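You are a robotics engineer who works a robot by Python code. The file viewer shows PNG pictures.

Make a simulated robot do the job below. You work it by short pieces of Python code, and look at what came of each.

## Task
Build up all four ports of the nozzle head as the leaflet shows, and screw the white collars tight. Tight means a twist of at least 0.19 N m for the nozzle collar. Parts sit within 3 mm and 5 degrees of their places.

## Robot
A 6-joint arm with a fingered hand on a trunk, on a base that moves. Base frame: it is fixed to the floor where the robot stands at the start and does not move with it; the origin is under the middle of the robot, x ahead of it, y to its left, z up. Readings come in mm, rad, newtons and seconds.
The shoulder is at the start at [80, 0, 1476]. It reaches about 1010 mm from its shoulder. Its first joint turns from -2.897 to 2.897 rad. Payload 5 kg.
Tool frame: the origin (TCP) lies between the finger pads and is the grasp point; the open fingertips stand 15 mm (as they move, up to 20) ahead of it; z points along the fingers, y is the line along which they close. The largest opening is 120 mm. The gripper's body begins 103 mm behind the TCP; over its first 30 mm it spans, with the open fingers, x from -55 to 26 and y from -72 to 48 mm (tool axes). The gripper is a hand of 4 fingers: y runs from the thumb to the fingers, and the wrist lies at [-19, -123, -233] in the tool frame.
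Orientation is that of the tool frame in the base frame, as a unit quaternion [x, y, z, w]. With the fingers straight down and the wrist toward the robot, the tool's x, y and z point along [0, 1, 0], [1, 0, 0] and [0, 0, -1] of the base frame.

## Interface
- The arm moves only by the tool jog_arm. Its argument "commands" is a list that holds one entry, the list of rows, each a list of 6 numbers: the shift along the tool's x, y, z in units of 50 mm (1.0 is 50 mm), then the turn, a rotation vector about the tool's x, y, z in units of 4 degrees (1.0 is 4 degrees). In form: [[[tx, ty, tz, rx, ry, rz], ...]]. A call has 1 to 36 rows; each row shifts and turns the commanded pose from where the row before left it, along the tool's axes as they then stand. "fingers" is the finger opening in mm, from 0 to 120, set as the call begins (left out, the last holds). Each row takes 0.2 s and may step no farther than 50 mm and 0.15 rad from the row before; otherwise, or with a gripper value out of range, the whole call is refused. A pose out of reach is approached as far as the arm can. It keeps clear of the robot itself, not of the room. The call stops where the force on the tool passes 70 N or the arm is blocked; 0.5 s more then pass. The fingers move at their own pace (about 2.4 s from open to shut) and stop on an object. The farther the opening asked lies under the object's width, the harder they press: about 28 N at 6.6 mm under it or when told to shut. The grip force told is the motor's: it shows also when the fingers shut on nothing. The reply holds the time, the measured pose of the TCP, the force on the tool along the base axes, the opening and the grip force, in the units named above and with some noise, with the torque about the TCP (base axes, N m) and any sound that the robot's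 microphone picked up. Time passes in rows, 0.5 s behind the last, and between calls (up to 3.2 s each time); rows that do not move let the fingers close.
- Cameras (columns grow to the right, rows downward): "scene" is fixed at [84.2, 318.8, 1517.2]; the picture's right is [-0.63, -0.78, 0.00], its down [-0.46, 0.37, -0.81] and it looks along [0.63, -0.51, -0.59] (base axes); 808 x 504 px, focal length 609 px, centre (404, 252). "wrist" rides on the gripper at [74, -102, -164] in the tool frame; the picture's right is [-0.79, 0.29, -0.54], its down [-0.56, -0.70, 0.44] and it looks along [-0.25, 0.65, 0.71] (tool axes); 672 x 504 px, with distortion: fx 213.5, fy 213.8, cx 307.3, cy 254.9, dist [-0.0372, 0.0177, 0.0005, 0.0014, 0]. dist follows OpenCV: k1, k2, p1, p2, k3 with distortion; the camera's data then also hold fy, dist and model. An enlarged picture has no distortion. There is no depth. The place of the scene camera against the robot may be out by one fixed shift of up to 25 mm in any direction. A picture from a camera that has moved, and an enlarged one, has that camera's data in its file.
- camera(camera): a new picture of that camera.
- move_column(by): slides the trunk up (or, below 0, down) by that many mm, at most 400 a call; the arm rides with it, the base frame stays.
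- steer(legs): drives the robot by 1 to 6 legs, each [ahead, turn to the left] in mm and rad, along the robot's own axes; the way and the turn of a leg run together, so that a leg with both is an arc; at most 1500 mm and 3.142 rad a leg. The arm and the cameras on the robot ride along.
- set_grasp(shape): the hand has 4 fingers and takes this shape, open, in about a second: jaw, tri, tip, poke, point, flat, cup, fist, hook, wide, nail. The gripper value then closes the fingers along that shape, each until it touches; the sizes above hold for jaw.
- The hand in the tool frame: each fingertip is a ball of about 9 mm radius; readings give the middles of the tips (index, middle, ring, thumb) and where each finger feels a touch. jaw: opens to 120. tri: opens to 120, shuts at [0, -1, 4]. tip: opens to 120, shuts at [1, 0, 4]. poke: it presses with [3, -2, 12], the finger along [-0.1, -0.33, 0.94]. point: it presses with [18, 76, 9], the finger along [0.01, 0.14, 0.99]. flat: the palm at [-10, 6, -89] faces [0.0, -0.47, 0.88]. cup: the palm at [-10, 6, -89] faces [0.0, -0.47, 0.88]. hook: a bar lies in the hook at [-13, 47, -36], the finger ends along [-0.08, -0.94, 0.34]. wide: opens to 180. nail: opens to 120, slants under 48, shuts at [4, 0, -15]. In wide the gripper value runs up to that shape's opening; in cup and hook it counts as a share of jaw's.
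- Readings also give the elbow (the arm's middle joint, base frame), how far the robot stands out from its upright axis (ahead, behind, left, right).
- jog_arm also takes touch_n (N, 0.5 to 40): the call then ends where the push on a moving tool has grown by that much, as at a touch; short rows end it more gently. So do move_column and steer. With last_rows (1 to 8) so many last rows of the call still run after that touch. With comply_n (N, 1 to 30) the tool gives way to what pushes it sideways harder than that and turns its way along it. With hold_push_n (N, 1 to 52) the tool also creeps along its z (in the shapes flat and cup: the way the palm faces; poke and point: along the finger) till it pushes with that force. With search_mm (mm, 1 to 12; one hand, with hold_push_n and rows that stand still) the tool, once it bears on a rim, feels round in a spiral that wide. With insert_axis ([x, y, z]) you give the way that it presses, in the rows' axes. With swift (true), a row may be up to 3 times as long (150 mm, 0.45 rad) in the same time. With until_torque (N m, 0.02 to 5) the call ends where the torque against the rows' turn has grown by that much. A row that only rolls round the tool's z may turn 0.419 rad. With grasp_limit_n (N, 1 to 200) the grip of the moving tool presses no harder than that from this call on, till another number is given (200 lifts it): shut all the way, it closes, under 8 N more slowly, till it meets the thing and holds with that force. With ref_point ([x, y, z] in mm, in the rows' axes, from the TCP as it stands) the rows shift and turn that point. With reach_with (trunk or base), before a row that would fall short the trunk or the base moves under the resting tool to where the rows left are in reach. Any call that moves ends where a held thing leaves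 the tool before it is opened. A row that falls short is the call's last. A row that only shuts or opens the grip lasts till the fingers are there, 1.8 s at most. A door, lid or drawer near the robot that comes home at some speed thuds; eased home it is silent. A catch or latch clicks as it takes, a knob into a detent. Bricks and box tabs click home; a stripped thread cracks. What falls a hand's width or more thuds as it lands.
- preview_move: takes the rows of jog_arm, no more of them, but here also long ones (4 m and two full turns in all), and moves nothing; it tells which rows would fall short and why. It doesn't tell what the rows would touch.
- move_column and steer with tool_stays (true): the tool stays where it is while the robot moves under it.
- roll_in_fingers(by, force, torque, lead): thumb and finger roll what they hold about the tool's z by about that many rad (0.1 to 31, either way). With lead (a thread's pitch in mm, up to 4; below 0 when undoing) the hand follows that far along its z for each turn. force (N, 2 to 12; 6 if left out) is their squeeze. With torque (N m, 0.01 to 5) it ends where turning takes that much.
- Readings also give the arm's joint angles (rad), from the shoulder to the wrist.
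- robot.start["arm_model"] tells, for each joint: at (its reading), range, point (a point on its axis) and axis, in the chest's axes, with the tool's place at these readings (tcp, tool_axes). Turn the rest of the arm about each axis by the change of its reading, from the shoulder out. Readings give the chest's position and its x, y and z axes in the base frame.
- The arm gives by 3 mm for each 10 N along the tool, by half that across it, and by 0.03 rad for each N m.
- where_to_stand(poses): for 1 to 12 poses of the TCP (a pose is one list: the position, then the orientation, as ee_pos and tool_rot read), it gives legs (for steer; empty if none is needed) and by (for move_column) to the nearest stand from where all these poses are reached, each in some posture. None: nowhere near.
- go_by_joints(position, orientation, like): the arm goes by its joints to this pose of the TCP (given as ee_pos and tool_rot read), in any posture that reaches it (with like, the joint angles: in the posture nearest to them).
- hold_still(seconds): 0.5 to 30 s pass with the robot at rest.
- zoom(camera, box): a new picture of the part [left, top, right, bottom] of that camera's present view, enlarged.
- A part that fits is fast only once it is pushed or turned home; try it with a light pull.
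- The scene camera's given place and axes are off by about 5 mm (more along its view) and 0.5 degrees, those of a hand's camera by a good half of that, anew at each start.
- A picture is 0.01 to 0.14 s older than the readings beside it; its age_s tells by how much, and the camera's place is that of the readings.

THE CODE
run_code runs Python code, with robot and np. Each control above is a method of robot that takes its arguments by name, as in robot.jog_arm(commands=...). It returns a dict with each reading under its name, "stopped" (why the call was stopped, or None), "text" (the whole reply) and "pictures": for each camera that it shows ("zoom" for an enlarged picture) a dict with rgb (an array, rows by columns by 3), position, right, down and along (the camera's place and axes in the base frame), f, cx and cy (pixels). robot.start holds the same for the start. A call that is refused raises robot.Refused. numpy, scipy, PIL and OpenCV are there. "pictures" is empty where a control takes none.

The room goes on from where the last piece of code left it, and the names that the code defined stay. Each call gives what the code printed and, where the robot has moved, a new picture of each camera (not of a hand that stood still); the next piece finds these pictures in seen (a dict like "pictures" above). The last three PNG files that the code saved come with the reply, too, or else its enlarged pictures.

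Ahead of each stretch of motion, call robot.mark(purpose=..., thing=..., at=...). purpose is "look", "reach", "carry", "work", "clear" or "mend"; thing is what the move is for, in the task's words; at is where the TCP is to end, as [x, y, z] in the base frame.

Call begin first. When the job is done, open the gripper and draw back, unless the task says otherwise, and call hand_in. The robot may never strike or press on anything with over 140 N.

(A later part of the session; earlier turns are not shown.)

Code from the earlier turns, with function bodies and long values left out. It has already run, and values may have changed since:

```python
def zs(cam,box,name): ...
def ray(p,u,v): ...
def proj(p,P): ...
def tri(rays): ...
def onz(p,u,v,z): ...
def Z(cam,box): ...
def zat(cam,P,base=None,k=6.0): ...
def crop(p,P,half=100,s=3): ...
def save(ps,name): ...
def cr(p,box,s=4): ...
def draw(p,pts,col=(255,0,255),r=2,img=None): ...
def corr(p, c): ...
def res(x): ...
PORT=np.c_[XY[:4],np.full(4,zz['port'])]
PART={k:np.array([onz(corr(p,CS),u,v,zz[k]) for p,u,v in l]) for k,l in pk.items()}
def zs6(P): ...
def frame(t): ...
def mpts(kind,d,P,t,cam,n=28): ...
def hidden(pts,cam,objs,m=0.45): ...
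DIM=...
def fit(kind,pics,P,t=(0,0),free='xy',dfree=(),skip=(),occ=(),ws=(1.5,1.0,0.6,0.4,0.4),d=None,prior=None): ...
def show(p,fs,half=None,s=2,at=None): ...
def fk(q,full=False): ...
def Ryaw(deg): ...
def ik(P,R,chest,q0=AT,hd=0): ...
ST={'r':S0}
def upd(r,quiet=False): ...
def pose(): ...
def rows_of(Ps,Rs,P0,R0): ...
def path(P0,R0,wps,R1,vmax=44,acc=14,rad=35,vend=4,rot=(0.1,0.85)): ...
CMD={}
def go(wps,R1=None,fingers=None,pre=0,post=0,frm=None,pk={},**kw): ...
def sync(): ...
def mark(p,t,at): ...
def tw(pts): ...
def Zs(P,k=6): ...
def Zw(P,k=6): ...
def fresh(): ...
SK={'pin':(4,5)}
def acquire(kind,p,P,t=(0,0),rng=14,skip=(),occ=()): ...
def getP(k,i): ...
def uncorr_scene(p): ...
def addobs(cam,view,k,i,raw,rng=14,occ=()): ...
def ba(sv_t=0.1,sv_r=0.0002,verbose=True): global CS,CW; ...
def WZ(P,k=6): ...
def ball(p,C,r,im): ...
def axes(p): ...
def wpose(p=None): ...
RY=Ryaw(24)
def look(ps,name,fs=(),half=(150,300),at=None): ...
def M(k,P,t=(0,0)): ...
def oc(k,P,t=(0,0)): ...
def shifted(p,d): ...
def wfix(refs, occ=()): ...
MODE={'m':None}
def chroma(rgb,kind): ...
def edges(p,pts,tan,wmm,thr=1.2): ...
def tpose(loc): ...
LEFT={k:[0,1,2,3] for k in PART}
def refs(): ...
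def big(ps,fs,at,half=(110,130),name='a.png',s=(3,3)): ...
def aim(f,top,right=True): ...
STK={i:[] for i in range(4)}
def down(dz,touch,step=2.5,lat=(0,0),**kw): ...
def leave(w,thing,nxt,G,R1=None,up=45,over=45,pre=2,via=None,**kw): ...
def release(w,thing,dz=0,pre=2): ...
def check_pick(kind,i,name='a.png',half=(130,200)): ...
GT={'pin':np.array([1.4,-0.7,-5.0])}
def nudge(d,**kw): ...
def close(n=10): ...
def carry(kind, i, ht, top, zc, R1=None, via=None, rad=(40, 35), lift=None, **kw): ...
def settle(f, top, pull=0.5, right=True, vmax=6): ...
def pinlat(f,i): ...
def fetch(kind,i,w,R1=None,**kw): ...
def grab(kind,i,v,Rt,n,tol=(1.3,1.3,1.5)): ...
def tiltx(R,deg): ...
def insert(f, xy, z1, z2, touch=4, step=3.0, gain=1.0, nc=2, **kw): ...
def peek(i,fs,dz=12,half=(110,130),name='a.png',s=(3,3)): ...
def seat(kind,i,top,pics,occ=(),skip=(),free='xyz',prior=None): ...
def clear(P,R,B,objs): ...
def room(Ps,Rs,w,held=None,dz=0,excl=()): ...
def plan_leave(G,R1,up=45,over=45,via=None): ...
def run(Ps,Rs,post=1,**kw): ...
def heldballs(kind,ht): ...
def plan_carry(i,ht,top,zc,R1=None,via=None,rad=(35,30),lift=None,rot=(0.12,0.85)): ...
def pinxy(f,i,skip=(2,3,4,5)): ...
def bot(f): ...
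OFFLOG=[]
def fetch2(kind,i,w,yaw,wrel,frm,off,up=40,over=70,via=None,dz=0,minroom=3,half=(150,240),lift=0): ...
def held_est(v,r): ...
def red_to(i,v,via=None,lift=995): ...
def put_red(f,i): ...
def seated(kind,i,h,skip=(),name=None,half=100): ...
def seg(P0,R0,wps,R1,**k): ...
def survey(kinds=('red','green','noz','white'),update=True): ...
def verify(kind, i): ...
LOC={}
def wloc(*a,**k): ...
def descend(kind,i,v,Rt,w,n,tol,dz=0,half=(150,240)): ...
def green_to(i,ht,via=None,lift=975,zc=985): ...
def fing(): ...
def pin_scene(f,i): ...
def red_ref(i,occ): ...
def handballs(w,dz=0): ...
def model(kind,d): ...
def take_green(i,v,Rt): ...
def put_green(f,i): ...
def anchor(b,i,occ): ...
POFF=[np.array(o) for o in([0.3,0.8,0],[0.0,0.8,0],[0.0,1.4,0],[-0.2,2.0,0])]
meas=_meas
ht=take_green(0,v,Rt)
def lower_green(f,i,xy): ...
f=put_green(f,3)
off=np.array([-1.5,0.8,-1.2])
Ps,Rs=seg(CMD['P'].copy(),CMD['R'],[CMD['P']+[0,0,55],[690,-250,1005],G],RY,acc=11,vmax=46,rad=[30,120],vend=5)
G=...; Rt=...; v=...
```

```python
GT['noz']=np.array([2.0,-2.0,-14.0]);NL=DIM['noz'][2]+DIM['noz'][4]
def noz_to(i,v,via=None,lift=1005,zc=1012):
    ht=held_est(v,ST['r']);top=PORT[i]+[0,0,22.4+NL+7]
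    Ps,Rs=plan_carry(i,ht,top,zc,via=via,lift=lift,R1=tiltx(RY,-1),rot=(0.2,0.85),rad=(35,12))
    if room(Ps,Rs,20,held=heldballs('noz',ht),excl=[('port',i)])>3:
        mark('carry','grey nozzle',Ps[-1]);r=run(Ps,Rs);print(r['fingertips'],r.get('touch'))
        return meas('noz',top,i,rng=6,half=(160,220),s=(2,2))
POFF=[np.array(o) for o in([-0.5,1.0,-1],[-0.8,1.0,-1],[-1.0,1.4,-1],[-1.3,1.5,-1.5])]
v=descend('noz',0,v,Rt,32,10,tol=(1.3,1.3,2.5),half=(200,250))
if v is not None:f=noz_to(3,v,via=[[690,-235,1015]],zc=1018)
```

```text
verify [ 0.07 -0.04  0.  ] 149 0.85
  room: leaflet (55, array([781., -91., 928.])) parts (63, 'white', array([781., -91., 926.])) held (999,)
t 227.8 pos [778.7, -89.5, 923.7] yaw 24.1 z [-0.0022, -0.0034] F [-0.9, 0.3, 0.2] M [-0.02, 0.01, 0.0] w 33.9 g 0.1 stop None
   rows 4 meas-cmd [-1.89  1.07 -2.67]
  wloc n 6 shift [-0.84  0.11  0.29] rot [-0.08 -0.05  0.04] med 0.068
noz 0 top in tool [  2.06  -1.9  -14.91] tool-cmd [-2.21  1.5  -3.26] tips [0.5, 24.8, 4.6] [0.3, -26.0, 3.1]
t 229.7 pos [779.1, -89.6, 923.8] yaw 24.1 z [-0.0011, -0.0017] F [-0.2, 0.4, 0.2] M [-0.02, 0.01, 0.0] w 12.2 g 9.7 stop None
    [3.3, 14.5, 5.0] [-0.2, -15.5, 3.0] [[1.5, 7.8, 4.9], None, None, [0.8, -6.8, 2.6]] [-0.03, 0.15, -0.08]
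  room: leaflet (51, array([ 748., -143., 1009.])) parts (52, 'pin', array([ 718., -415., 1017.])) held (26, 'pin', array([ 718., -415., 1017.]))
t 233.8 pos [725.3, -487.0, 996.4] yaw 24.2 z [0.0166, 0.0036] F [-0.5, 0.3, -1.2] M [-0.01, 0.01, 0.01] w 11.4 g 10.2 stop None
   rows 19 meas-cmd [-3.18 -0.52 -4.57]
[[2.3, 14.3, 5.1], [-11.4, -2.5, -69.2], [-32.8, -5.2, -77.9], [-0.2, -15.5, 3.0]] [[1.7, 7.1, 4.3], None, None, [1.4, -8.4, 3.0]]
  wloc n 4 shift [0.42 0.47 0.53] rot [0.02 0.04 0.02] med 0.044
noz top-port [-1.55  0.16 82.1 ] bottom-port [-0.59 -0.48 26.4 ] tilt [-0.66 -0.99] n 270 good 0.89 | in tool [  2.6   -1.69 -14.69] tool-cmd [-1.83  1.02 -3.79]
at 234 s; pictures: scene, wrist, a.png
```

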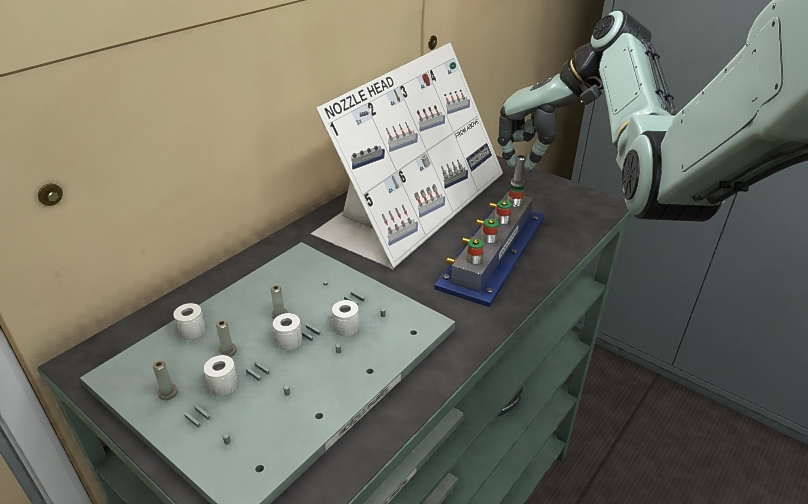

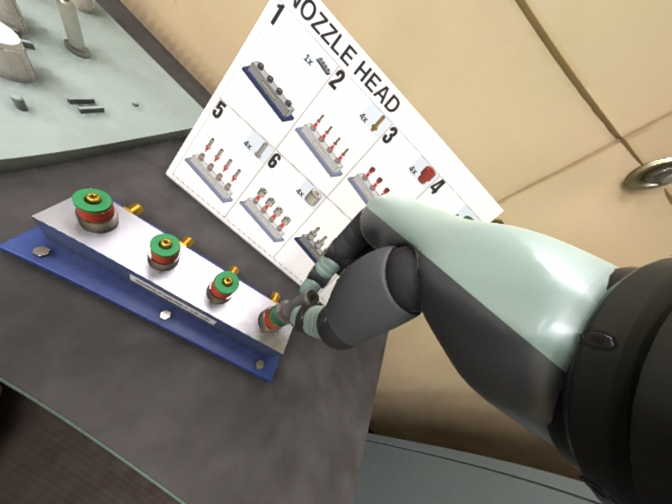

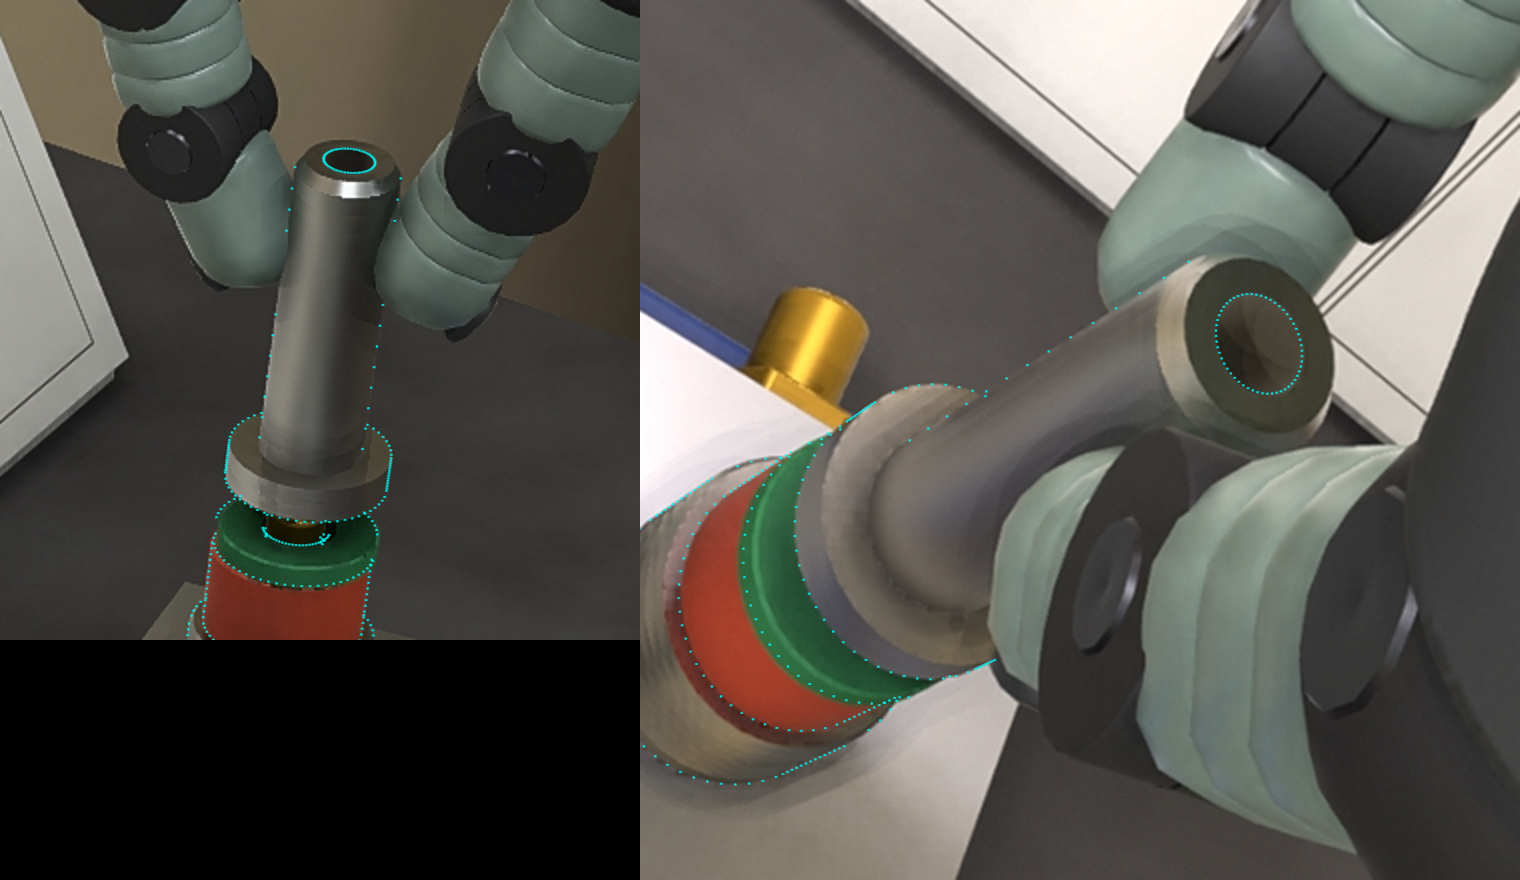

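```python
def stack_fit(j,loc):
    C=PORT[j]+[0,0,18];a,b=Zs(C),corr(Zw(C),loc[0]);MODE['m']='green'
    try:g=fit('green',[a,b],STK[j][2][1],free='xyz',occ=[oc(*STK[j][0])]+fing(),skip=(2,3),ws=(1,0.6,0.35,0.3))
    finally:MODE['m']=None
    MODE['m']='pin'
    try:p=fit('pin',[a,b],STK[j][0][1],free='xyz',occ=[oc('green',g['P']),oc(*STK[j][1])]+fing(),skip=(2,3,4,5),ws=(0.8,0.5,0.35,0.3))
    finally:MODE['m']=None
    print(j,'green',g['P']-PORT[j],g['n'],round(g['good'],2),'pin',p['P']-PORT[j],p['n'],round(p['good'],2));return g,p,big([a,b],[g,p],C,half=(70,105),s=(3,2),name=None)
ims=[]
for j in range(3):
    g,p,im=stack_fit(j,LOC['c']);ims.append(np.hstack(im))
    if g['good']>0.7:STK[j][2]=('green',g['P'])
    if p['good']>0.6:STK[j][0]=('pin',p['P'])
save(np.vstack(ims),'c.png')
def lower_noz(f,i,xy):
    z=PORT[i][2];oz=(f['Pt']-CMD['P'])[2]
    r=insert(f,xy,z+22.4+NL+1.2,z+17.9+NL-0.6,step=1.8,nc=2,touch=5,gain=0.9)
    top=np.r_[xy[:2],z+17.9+NL+max(0,pose()[0][2]-CMD['P'][2]-oz-1.5)];f=meas('noz',top,i,half=(160,220),s=(2,2),name='b.png')
    if r['stopped']:CMD['P'][2]=f['Pt'][2]-oz
    return f
f=lower_noz(f,3,STK[3][0][1])
```

```text
0 green [-0.6   0.51 17.98] 112 0.94 pin [ 0.01  0.43 22.46] 65 0.88
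1 green [-0.61 -0.34 18.03] 112 0.93 pin [-0.21 -0.05 22.49] 69 0.78
2 green [-0.11 -0.25 17.96] 112 0.84 pin [-0.19  0.35 22.55] 69 0.81
t 235.2 pos [728.1, -487.3, 988.8] yaw 24.1 z [0.0026, 0.015] F [-0.5, 0.7, 1.0] M [0.01, 0.05, 0.0] w 11.4 g 10.4 stop None
   meas-cmd [-1.6  -0.87 -2.99] [2.3, 14.3, 5.1] [0.5, -15.2, 2.7] [[1.3, 7.8, 4.8], None, None, [0.4, -8.4, 2.8]]
  wloc n 4 shift [-0.32  0.64  1.58] rot [ 0.01 -0.08  0.16] med 0.063
noz top-port [ 0.63  0.06 73.95] bottom-port [ 0.69  0.13 18.23] tilt [ 0.07 -0.06] n 276 good 0.87 | in tool [  2.4   -1.37 -14.54] tool-cmd [-1.42  1.12 -2.65]
at 235 s; pictures: scene, wrist, c.png, b.png
```

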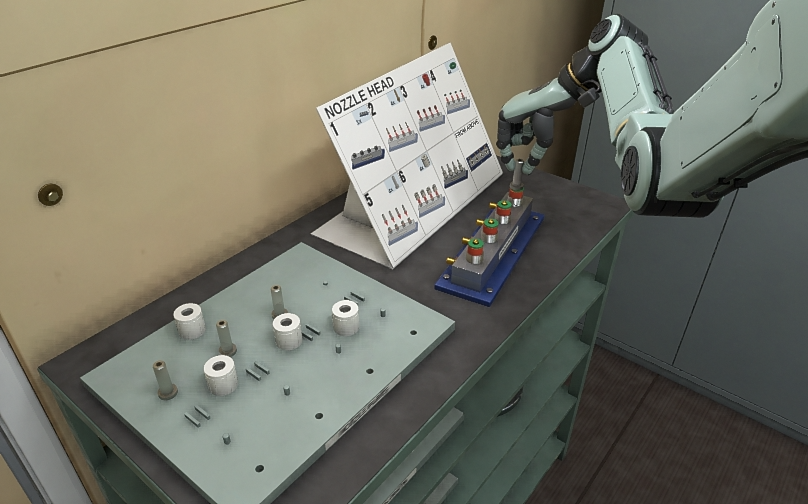

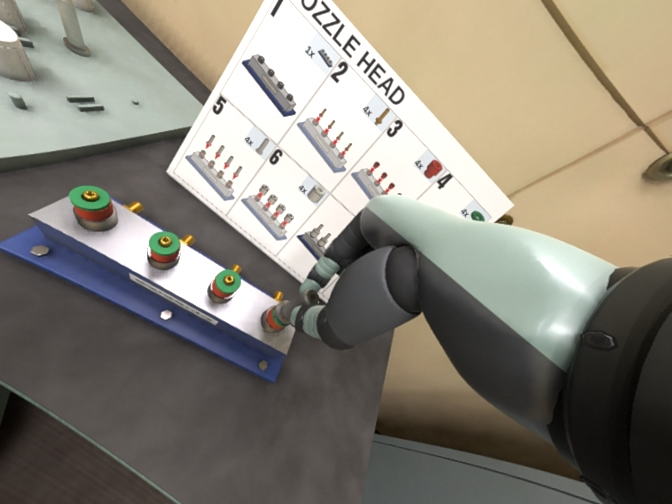

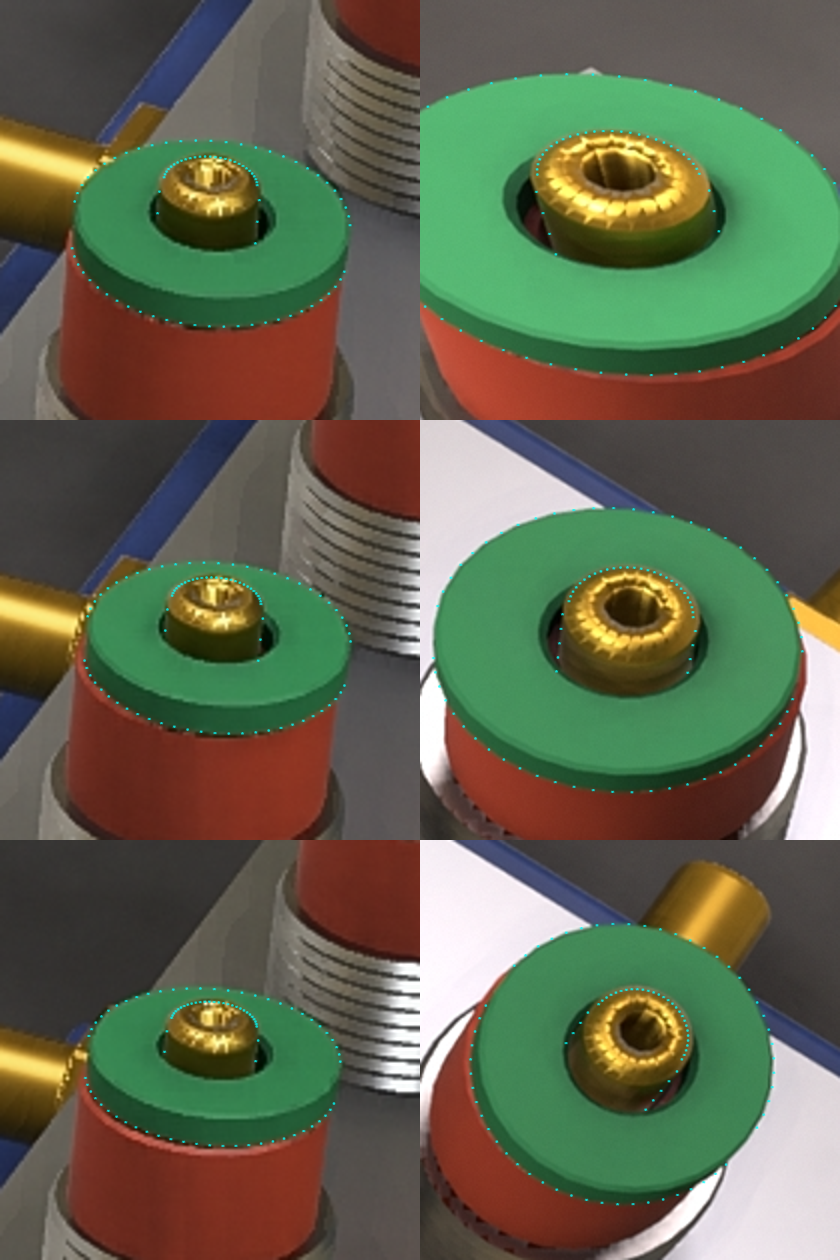

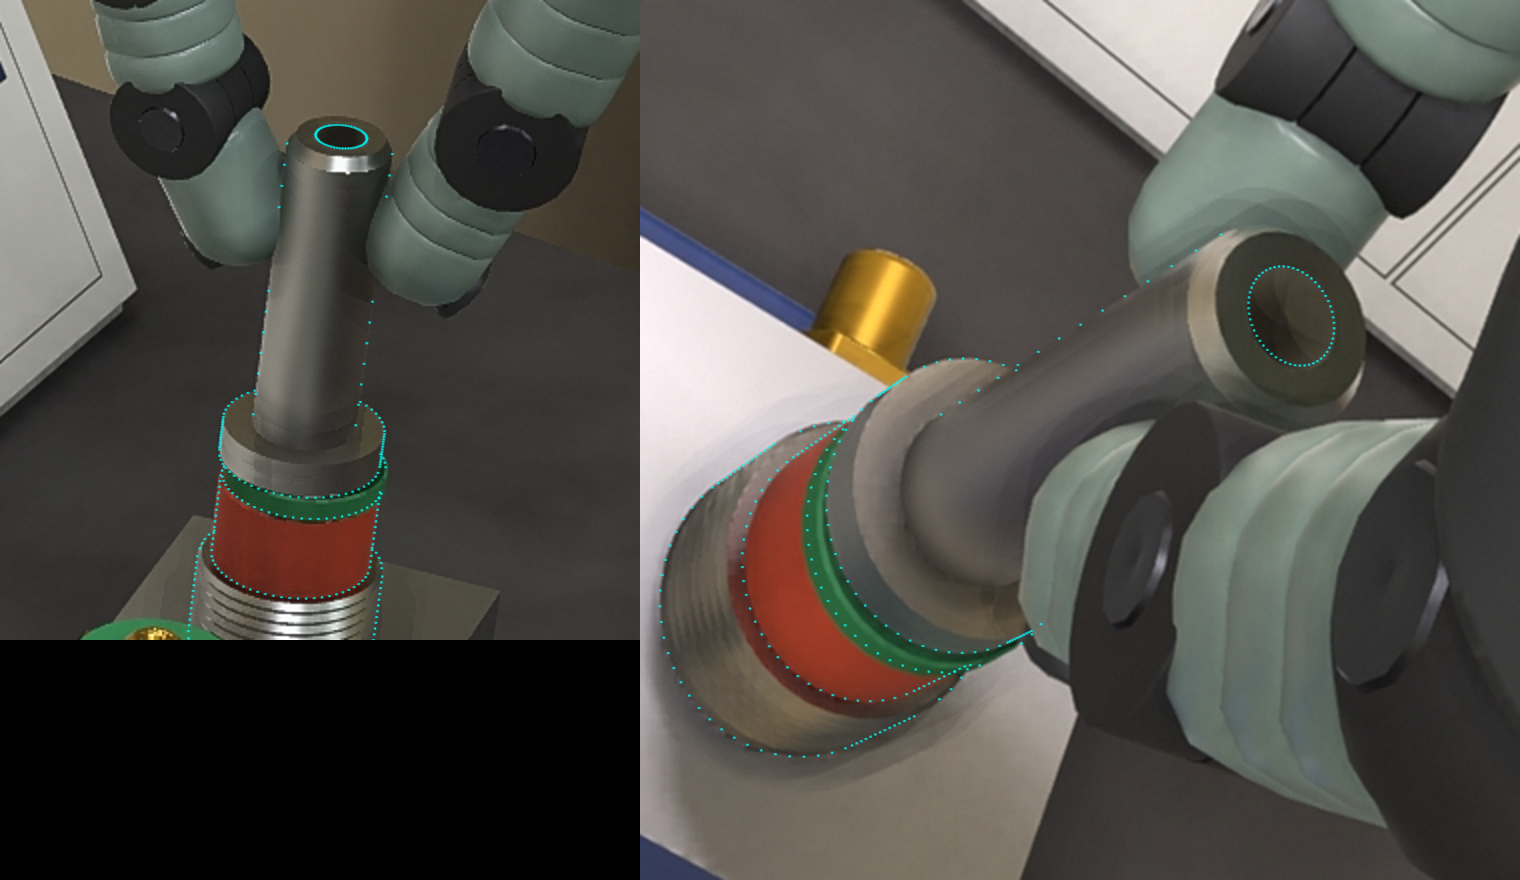

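```python
STK[3].append(('noz',f['P'].copy()))
SK['green']=()
def refs():
    r=[('port',PORT[i]) for i in range(4)]+[(k,PART[k][i]) for k in('white','red','noz','pin') for i in LEFT[k] if PART[k][i][1]<150]
    return r+[('green',STK[j][2][1]) for j in range(3) if len(STK[j])==3]
POFF=[np.array(o) for o in([-1.0,0.8,-2.5],[-1.2,0.9,-2.5],[-1.4,1.1,-2.8],[-1.5,1.2,-3])]
v,Pt,Rt=fetch2('noz',1,33,30,33,3,np.array([-1.8,1.0,-2.8]),up=48,over=40,via=[[690,-235,1020]],lift=35,half=(200,250))
v=descend('noz',1,v,Rt,33,10,tol=(1.3,1.3,2.5),half=(200,250))
if v is not None:f=noz_to(2,v,via=[[685,-230,1017]],zc=1018)
```

```text
room: leaflet (79, array([ 712., -158., 1014.])) parts (39, 'white', array([758.,   8., 962.])) held (999,)
t 236.9 pos [727.9, -485.3, 988.1] yaw 24.1 z [0.0015, 0.0133] F [-0.3, -0.5, 0.0] M [-0.02, 0.01, -0.01] w 33.2 g 0.1 stop None
t 240.9 pos [752.9, 9.9, 959.0] yaw 30.0 z [-0.0035, 0.002] F [0.5, 0.1, 0.7] M [0.02, 0.01, 0.0] w 33.2 g 0.1 stop None
   rows 19 meas-cmd [-5.33  2.29 -2.82]
  wloc n 7 shift [-0.31 -0.48  2.07] rot [-0.01  0.04 -0.03] med 0.075
noz 1 top in tool [-0.23 -0.49 21.3 ] tool-cmd [-4.16  2.13 -2.5 ] tips [1.2, 26.2, 5.2] [0.4, -25.9, 3.0]
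  verify [ 3.15 -0.33  0.  ] 127 0.73
part not found where expected
at 241 s; pictures: scene, wrist, a.png
```

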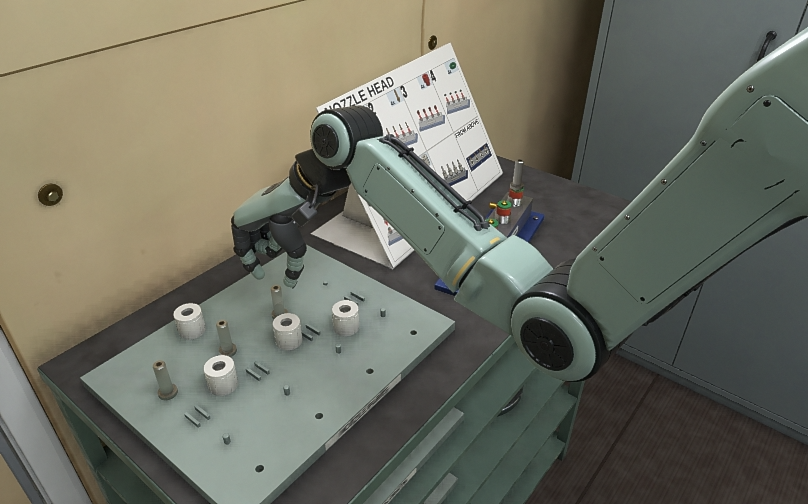

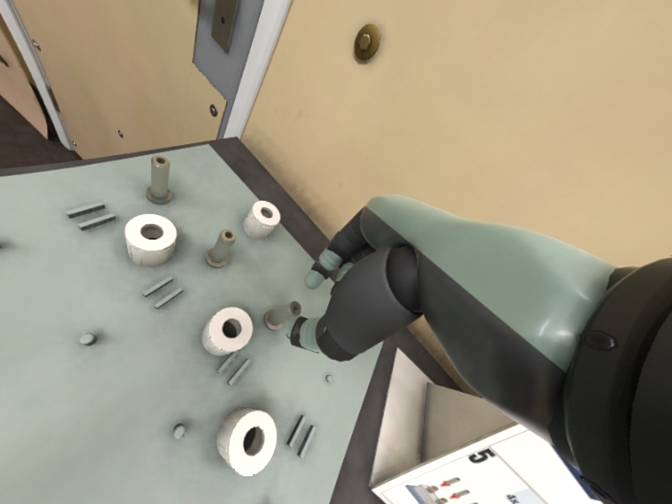

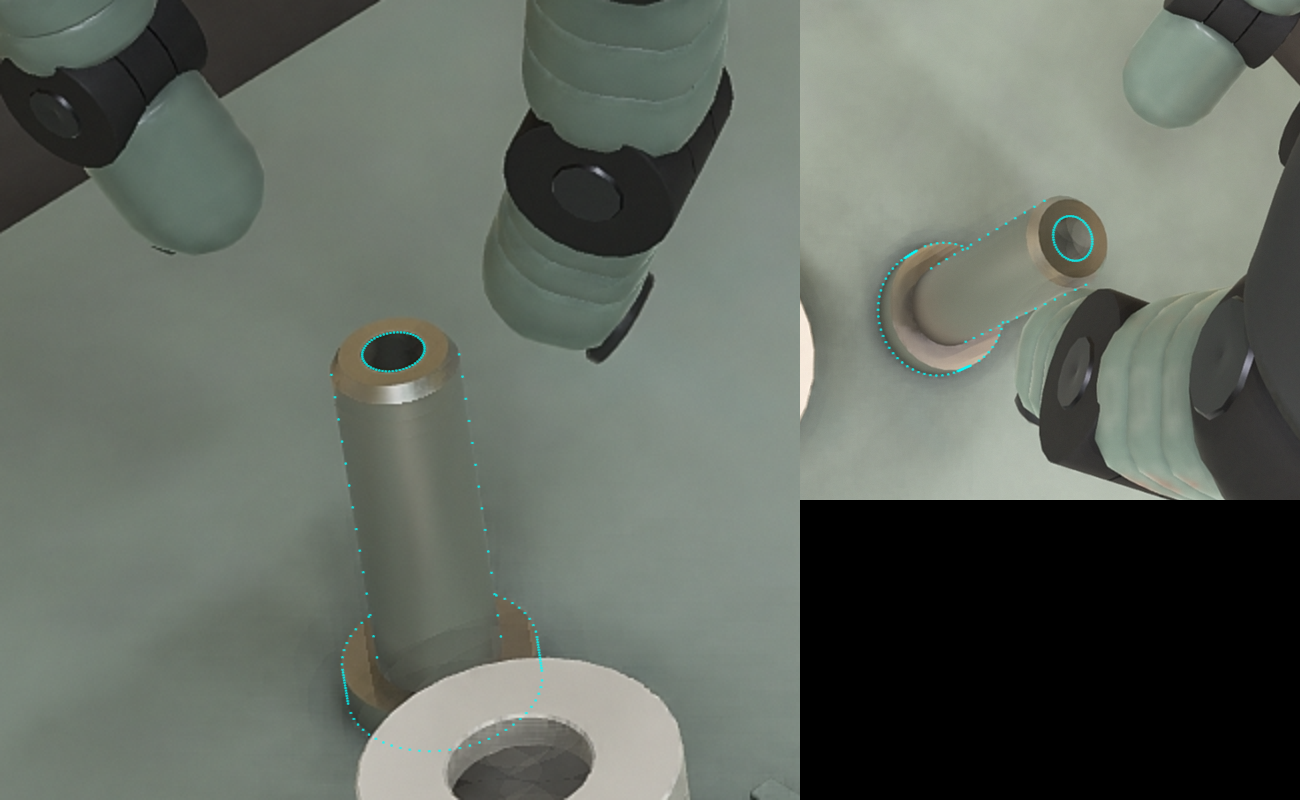

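```python
def verify(kind,i):
    Pk=PART[kind][i];p=corr(Zw(Pk+[0,0,-8]),LOC['c'][0]);oo=fing();MODE['m']=kind
    try:g=fit(kind,[p],Pk,free='xyz',occ=oo,ws=(0.8,0.5,0.35,0.3))
    finally:MODE['m']=None
    d=onz(p,*proj(p,g['P']),Pk[2])-Pk;print('  verify',d,g['n'],round(g['good'],2));return np.linalg.norm(d)<0.9 and g['good']>0.7 and g['n']>60
POFF=[np.array(o) for o in([-1.8,1.2,-2.5],[-2.0,1.3,-2.5],[-2.2,1.4,-2.8],[-2.2,1.4,-3])]
v=Rt.T@(PART['noz'][1]-Pt)
v=descend('noz',1,v,Rt,33,10,tol=(1.3,1.3,2.5),half=(200,250))
if v is not None:f=noz_to(2,v,via=[[685,-230,1017]],zc=1018)
```

```text
verify [ 0.14 -0.04  0.  ] 151 0.88
  room: leaflet (150, array([761.,   7., 929.])) parts (23, 'white', array([761.,   7., 927.])) held (999,)
t 242.4 pos [758.2, 7.2, 923.2] yaw 30.0 z [-0.0035, 0.002] F [-0.8, 0.1, 0.4] M [0.01, 0.03, 0.04] w 33.2 g 0.1 stop None
   rows 5 meas-cmd [-2.34  0.7  -3.31]
  wloc n 7 shift [-0.92 -0.85  1.53] rot [-0.06  0.01 -0.12] med 0.066
noz 1 top in tool [  4.53  -3.56 -15.12] tool-cmd [-1.54  0.72 -3.63] tips [1.2, 26.2, 5.2] [0.4, -25.9, 3.0]
t 243.0 pos [755.1, 7.8, 925.5] yaw 30.0 z [-0.0035, 0.002] F [0.1, 0.3, 0.6] M [-0.01, 0.0, -0.05] w 33.2 g 0.1 stop None
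  wloc n 7 shift [-0.4  -0.89  1.13] rot [-0.02 -0.01 -0.18] med 0.067
noz 1 top in tool [  2.32  -1.61 -12.45] tool-cmd [-2.09  0.45 -1.9 ] tips [1.2, 26.2, 5.2] [0.4, -25.9, 3.0]
t 244.7 pos [755.4, 7.8, 925.1] yaw 30.0 z [-0.0035, 0.002] F [-0.6, 0.6, 0.7] M [0.02, 0.03, 0.0] w 11.5 g 10.3 stop None
    [1.9, 12.2, 5.4] [-0.2, -17.5, 3.3] [[2.0, 6.0, 5.2], None, None, [-0.2, -9.1, 3.0]] [0.14, 0.08, -0.03]
  room: leaflet (83, array([ 710., -148., 1013.])) parts (23, 'white', array([758.,   8., 927.])) held (25, 'pin', array([ 697., -356., 1018.]))
t 248.7 pos [702.0, -421.6, 1001.0] yaw 24.1 z [0.0137, 0.0102] F [0.0, -0.3, -0.3] M [0.02, 0.03, -0.02] w 11.5 g 10.1 stop None
   rows 19 meas-cmd [-1.86  1.99 -3.77]
[[1.9, 12.2, 5.4], [-11.0, -1.9, -69.6], [-33.5, -4.8, -78.1], [-0.2, -17.5, 3.3]] [[1.6, 5.5, 5.8], None, None, [0.4, -8.8, 2.4]]
  wloc n 8 shift [-1.18  0.92  0.25] rot [-0.02 -0.11 -0.01] med 0.084
noz top-port [ 1.18  1.97 84.31] bottom-port [ 1.5   1.82 28.59] tilt [-0.16 -0.33] n 286 good 0.86 | in tool [  3.02  -2.66 -13.13] tool-cmd [-0.96  2.11 -3.81]
at 249 s; pictures: scene, wrist, a.png
```

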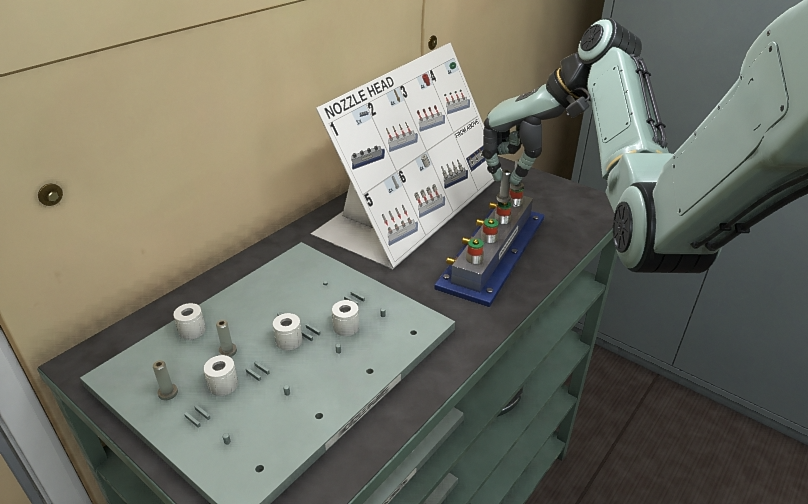

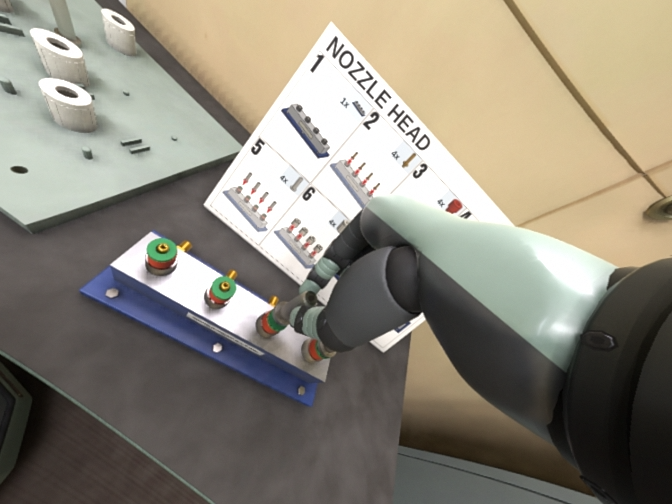

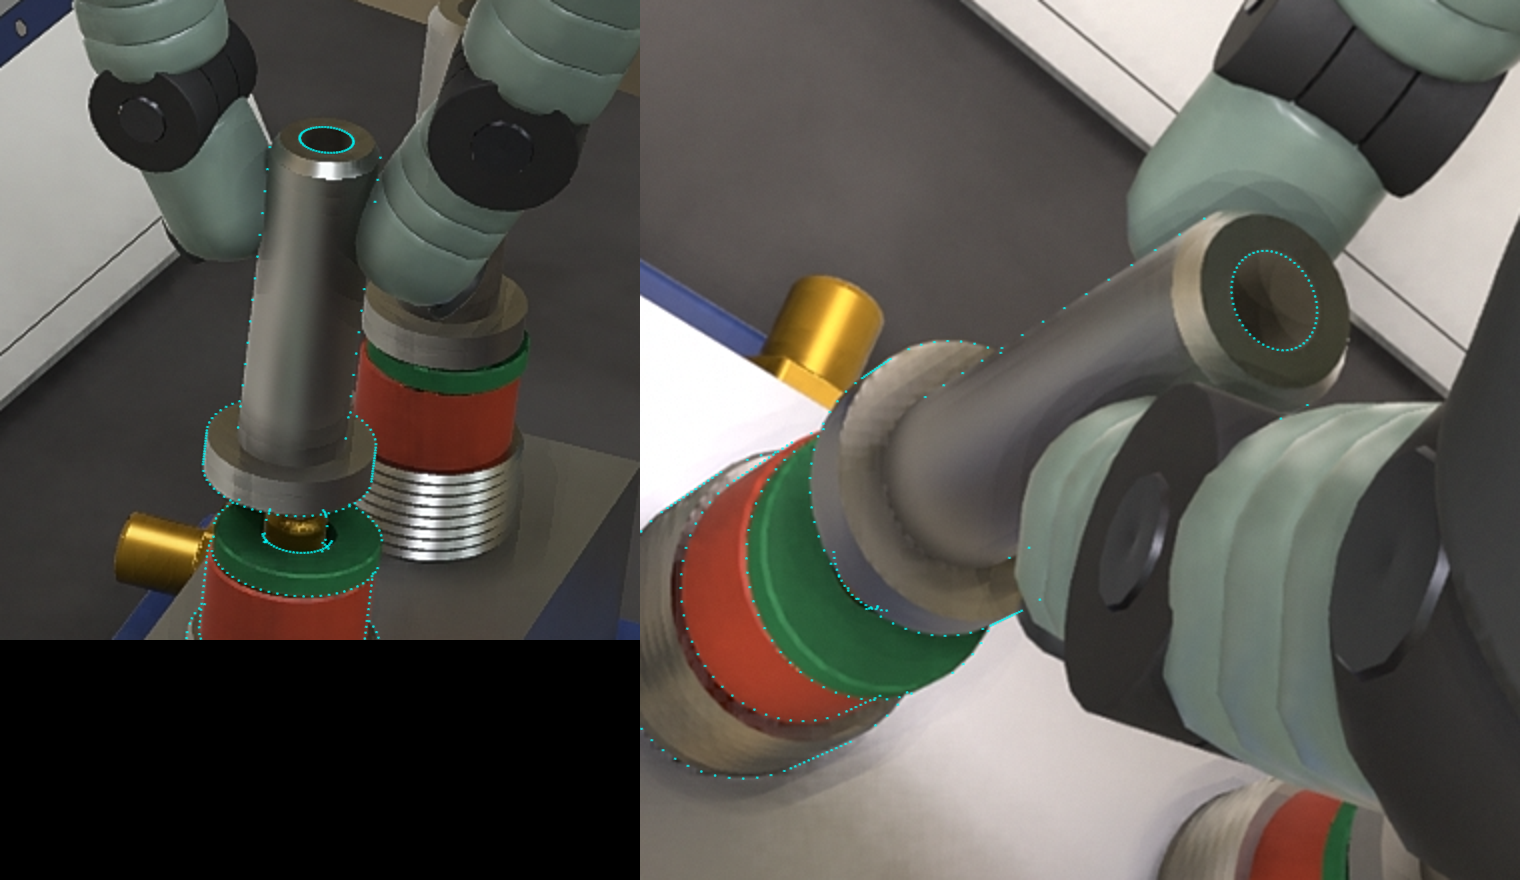

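```python
def put_noz(f,i):
    z=PORT[i][2];OFFLOG.append((i,f['Pt']-CMD['P']));xy=STK[i][0][1]
    if np.linalg.norm((bot(f)-xy)[:2])>1.3:
        top=np.r_[xy[:2],z+22.4+NL+2.8];settle(f,top,pull=0.15);f=meas('noz',top,i,half=(160,220),s=(2,2))
    if np.linalg.norm((bot(f)-xy)[:2])<1.5 and f['good']>0.7:return lower_noz(f,i,xy)
    print('not inserted');return f
f=put_noz(f,2)
survey(('noz','white'))
```

```text
t 249.4 pos [702.2, -423.5, 996.6] yaw 24.1 z [0.0127, 0.0085] F [0.1, 0.2, -0.7] M [0.0, 0.01, 0.03] w 11.5 g 10.4 stop None
   rows 2 meas-cmd [ 0.04  1.57 -4.46] [-0.08 -0.14  0.08]
  wloc n 8 shift [-0.32  0.34  0.2 ] rot [-0.   -0.01 -0.06] med 0.088
noz top-port [-0.03  0.23 80.31] bottom-port [ 0.26  0.01 24.59] tilt [-0.22 -0.29] n 284 good 0.86 | in tool [  2.94  -2.62 -12.99] tool-cmd [-0.55  1.89 -3.97]
t 250.9 pos [699.2, -423.6, 990.4] yaw 24.2 z [0.0064, 0.0173] F [0.4, -0.2, 0.5] M [0.0, -0.03, -0.01] w 11.5 g 9.7 stop None
   meas-cmd [-2.74  1.31 -3.34] [1.9, 12.2, 5.4] [-0.2, -17.5, 3.3] [[2.0, 5.8, 4.9], None, None, [1.1, -8.8, 2.3]]
  wloc n 7 shift [-0.41  0.86 -0.08] rot [-0.06 -0.09 -0.02] med 0.082
noz top-port [-1.37  0.74 74.26] bottom-port [-1.01  0.34 18.55] tilt [-0.41 -0.37] n 283 good 0.84 | in tool [  3.13  -2.67 -13.28] tool-cmd [-1.62  2.16 -3.01]
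at 251 s; pictures: scene, wrist, a.png, b.png
```

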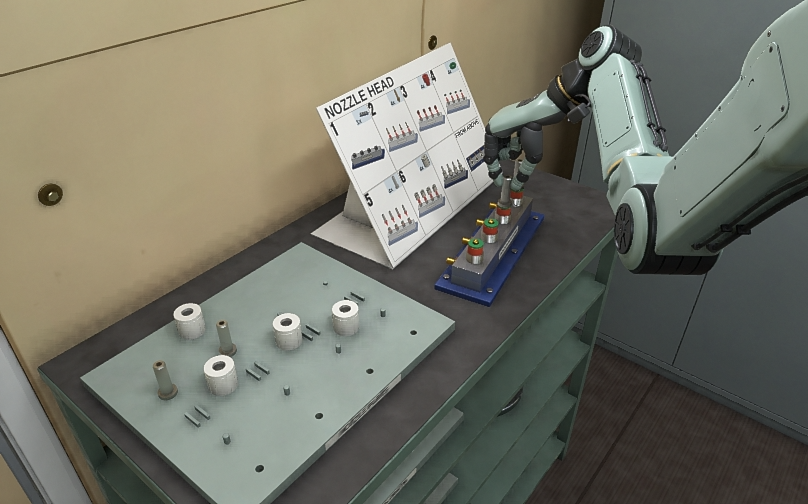

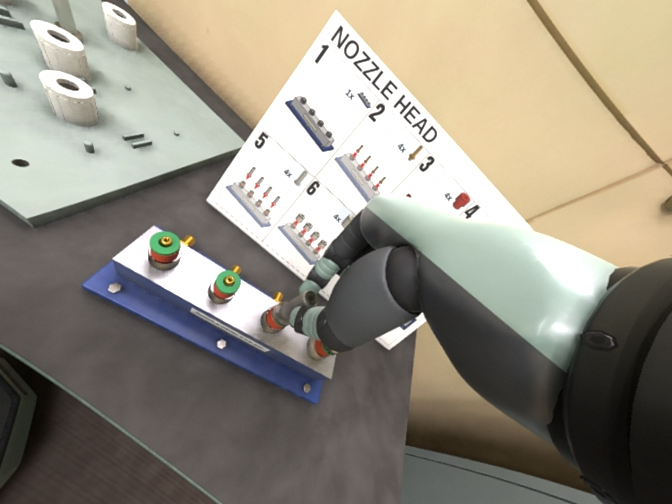

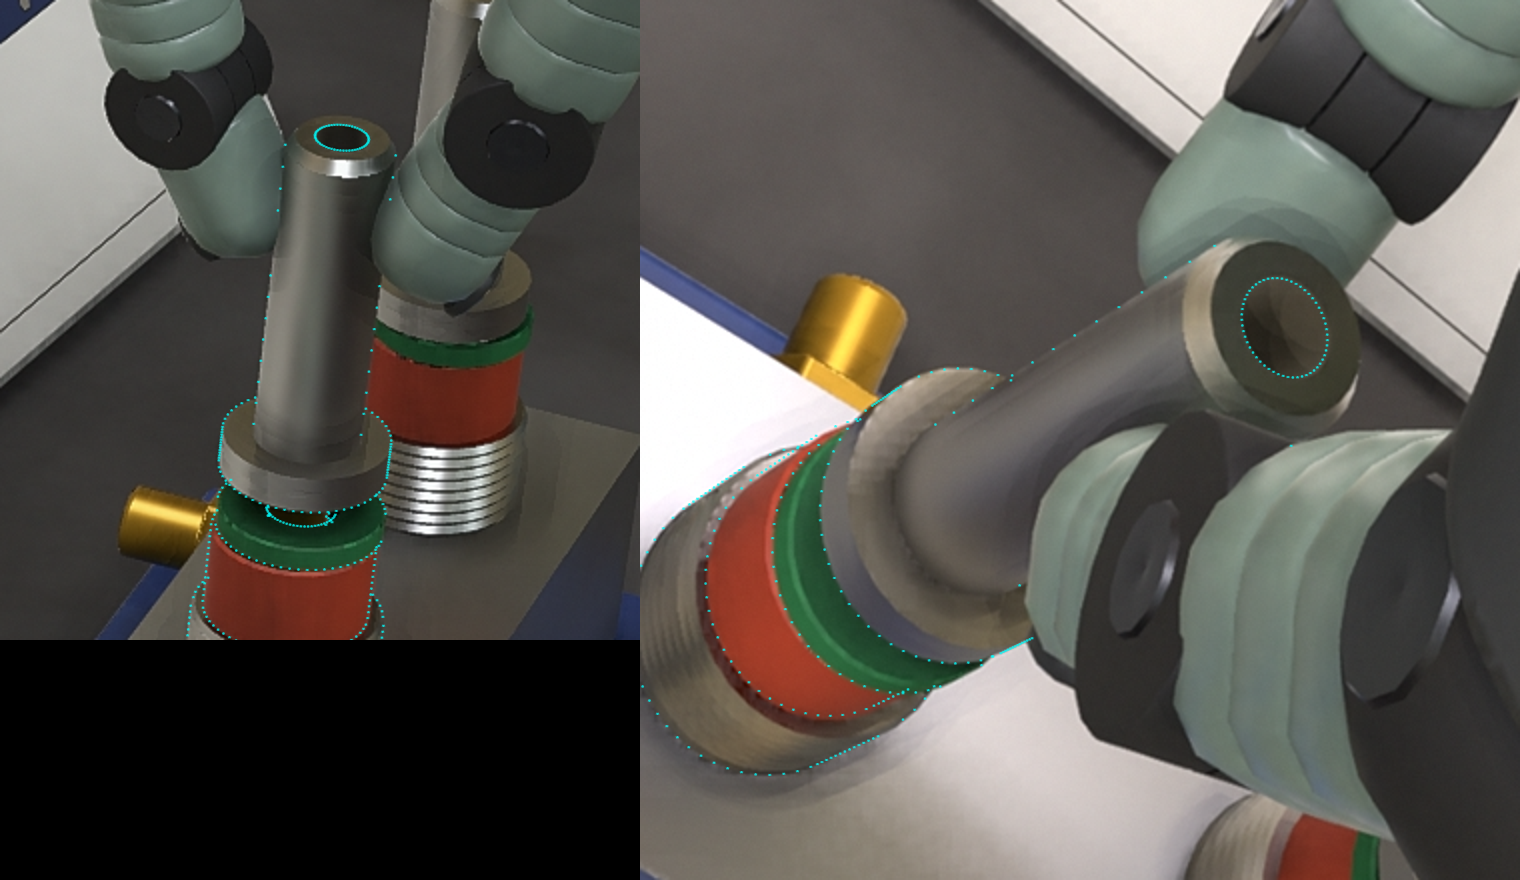

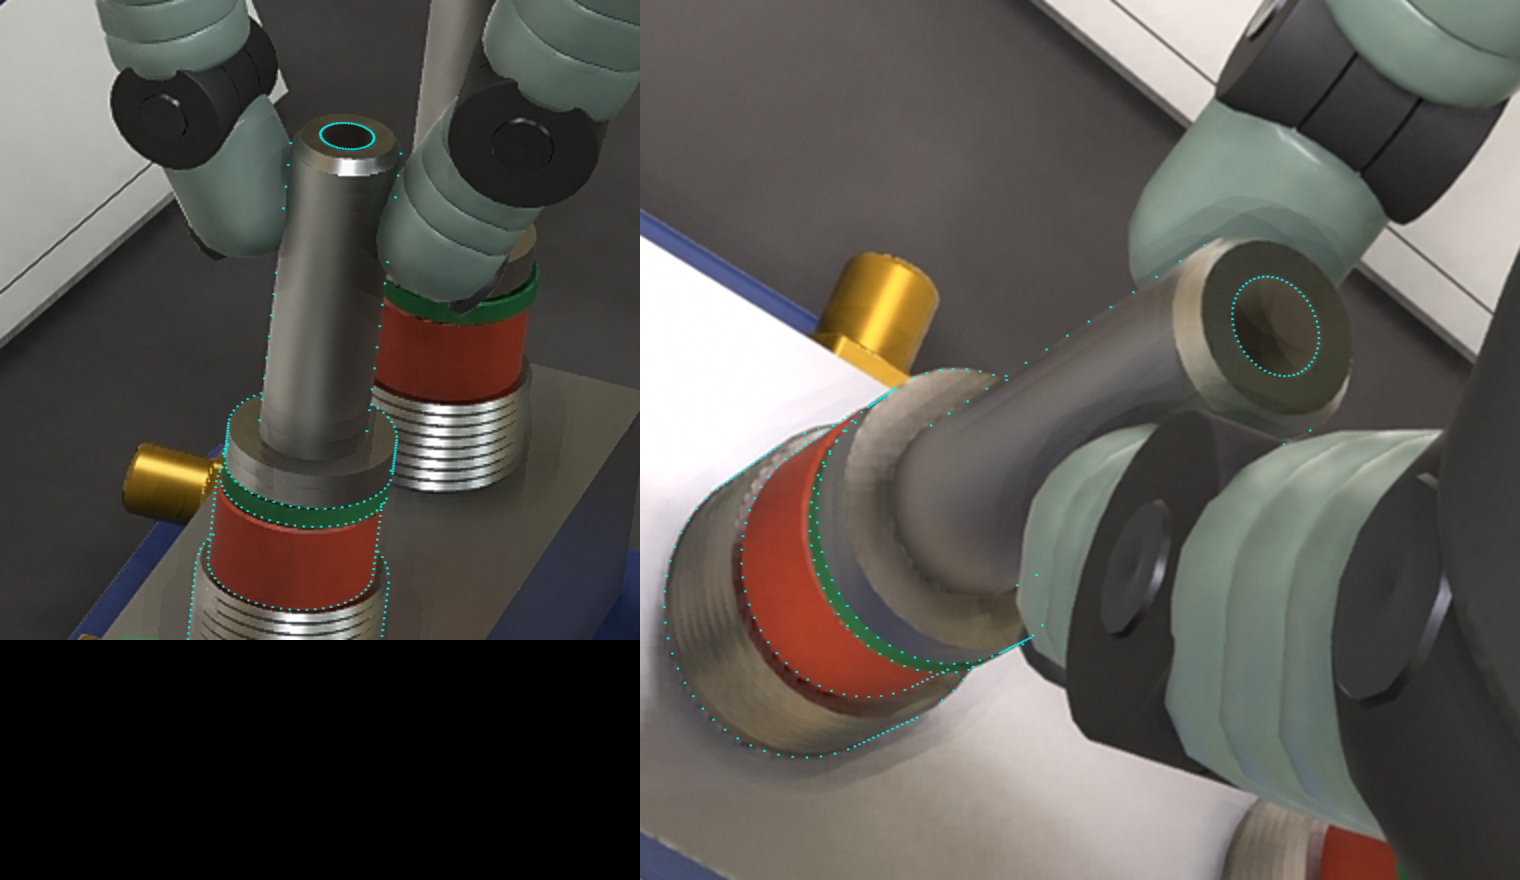

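```python
STK[2].append(('noz',np.r_[bot(f)[:2],PORT[2][2]+73.8]))
MEAN=np.array([-1.7,1.1,-3.0])
def descend(kind,i,v,Rt,w,n,tol,dz=0,half=(150,240)):
    if not verify(kind,i):print('part not found where expected');return None
    dev=tpose(LOC['c'])[0]-CMD['P']-MEAN
    e=Rt@(v-GT[kind])+0.5*dev;P0=CMD['P'].copy();G=P0+e
    Ps,Rs=seg(P0,CMD['R'],[np.r_[G[:2],P0[2]+e[2]*0.35],G],CMD['R'],acc=9,vmax=20,rad=6,vend=3)
    if room(Ps,Rs,w,dz=dz,excl=[(kind,i)])<3:return None
    run(Ps,Rs,post=0);v,Pt,Rt=check_pick(kind,i,half=half)
    return grab(kind,i,v,Rt,n,tol=tol) if n else (v,Pt,Rt)
POFF=[np.array(o) for o in([-1.4,1.3,-3],[-1.4,1.6,-3.2],[-1.3,1.8,-3.3],[-1.5,1.4,-3])]
v,Pt,Rt=fetch2('noz',2,33,36,33,2,MEAN,up=48,over=40,via=[[685,-230,1020]],lift=35,half=(200,250))
v=descend('noz',2,v,Rt,33,10,tol=(1.5,1.5,2.5),half=(200,250))
if v is not None:f=noz_to(1,v,via=[[680,-220,1017]],zc=1018)
```

```text
room: leaflet (94, array([ 691., -214., 1020.])) parts (33, 'noz', array([ 702., -425.,  994.])) held (999,)
t 252.6 pos [700.6, -423.8, 991.1] yaw 24.2 z [0.0064, 0.0173] F [-0.1, 0.6, 0.0] M [0.02, 0.03, 0.0] w 34.0 g 0.1 stop None
t 256.8 pos [732.7, 105.6, 959.2] yaw 35.8 z [-0.0009, 0.0027] F [0.4, 0.6, -0.1] M [-0.01, 0.02, 0.01] w 33.9 g 0.1 stop None
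   rows 20 meas-cmd [-3.48  0.48 -2.82]
  wloc n 5 shift [-1.42  0.73  1.06] rot [-0.01  0.02  0.02] med 0.075
noz 2 top in tool [ 1.37 -0.93 21.66] tool-cmd [-2.98  0.92 -2.34] tips [-0.2, 25.9, 5.3] [0.1, -27.4, 3.3]
  verify [0.04 0.02 0.  ] 154 0.92
  room: leaflet (240, array([737., 105., 927.])) parts (16, 'white', array([737., 105., 927.])) held (999,)
t 258.2 pos [734.1, 106.3, 923.3] yaw 35.8 z [0.0018, 0.0036] F [0.3, 0.0, -0.3] M [-0.03, 0.0, 0.02] w 33.9 g 0.0 stop None
   rows 5 meas-cmd [-2.75  1.06 -3.39]
  wloc n 5 shift [-0.95  0.96  0.15] rot [-0.1  -0.01 -0.12] med 0.075
noz 2 top in tool [  2.07  -1.98 -14.38] tool-cmd [-2.32  0.95 -3.05] tips [-0.2, 25.9, 5.3] [0.1, -27.4, 3.3]
t 259.7 pos [734.2, 106.5, 923.3] yaw 35.8 z [0.0018, 0.0036] F [0.0, 0.1, 0.6] M [-0.02, 0.03, 0.04] w 12.2 g 9.9 stop None
    [2.0, 12.4, 4.4] [0.2, -17.1, 3.1] [[3.0, 6.5, 4.7], None, None, [-0.1, -10.3, 3.4]] [-0.04, 0.09, 0.19]
  room: leaflet (98, array([ 691., -158., 1015.])) parts (20, 'white', array([737., 105., 927.])) held (30, 'green', array([ 677., -297., 1018.]))
t 263.9 pos [673.2, -362.1, 1001.6] yaw 24.3 z [0.016, 0.0063] F [0.3, -0.1, 0.4] M [0.01, -0.03, 0.02] w 12.5 g 9.6 stop None
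   rows 20 meas-cmd [-2.09 -0.35 -1.63]
[[2.0, 12.4, 4.4], [-10.8, -3.5, -68.8], [-32.4, -5.0, -77.9], [0.2, -17.1, 3.1]] [[2.3, 5.7, 5.1], None, None, [-0.1, -9.0, 2.6]]
  wloc n 7 shift [ 0.5  -0.4   1.04] rot [-0.09 -0.01 -0.06] med 0.079
noz top-port [-0.01 -0.43 86.15] bottom-port [-0.71 -1.41 30.44] tilt [-1.01  0.71] n 260 good 0.90 | in tool [  2.57  -2.53 -14.76] tool-cmd [-1.34  0.16 -2.07]
at 264 s; pictures: scene, wrist, a.png
```

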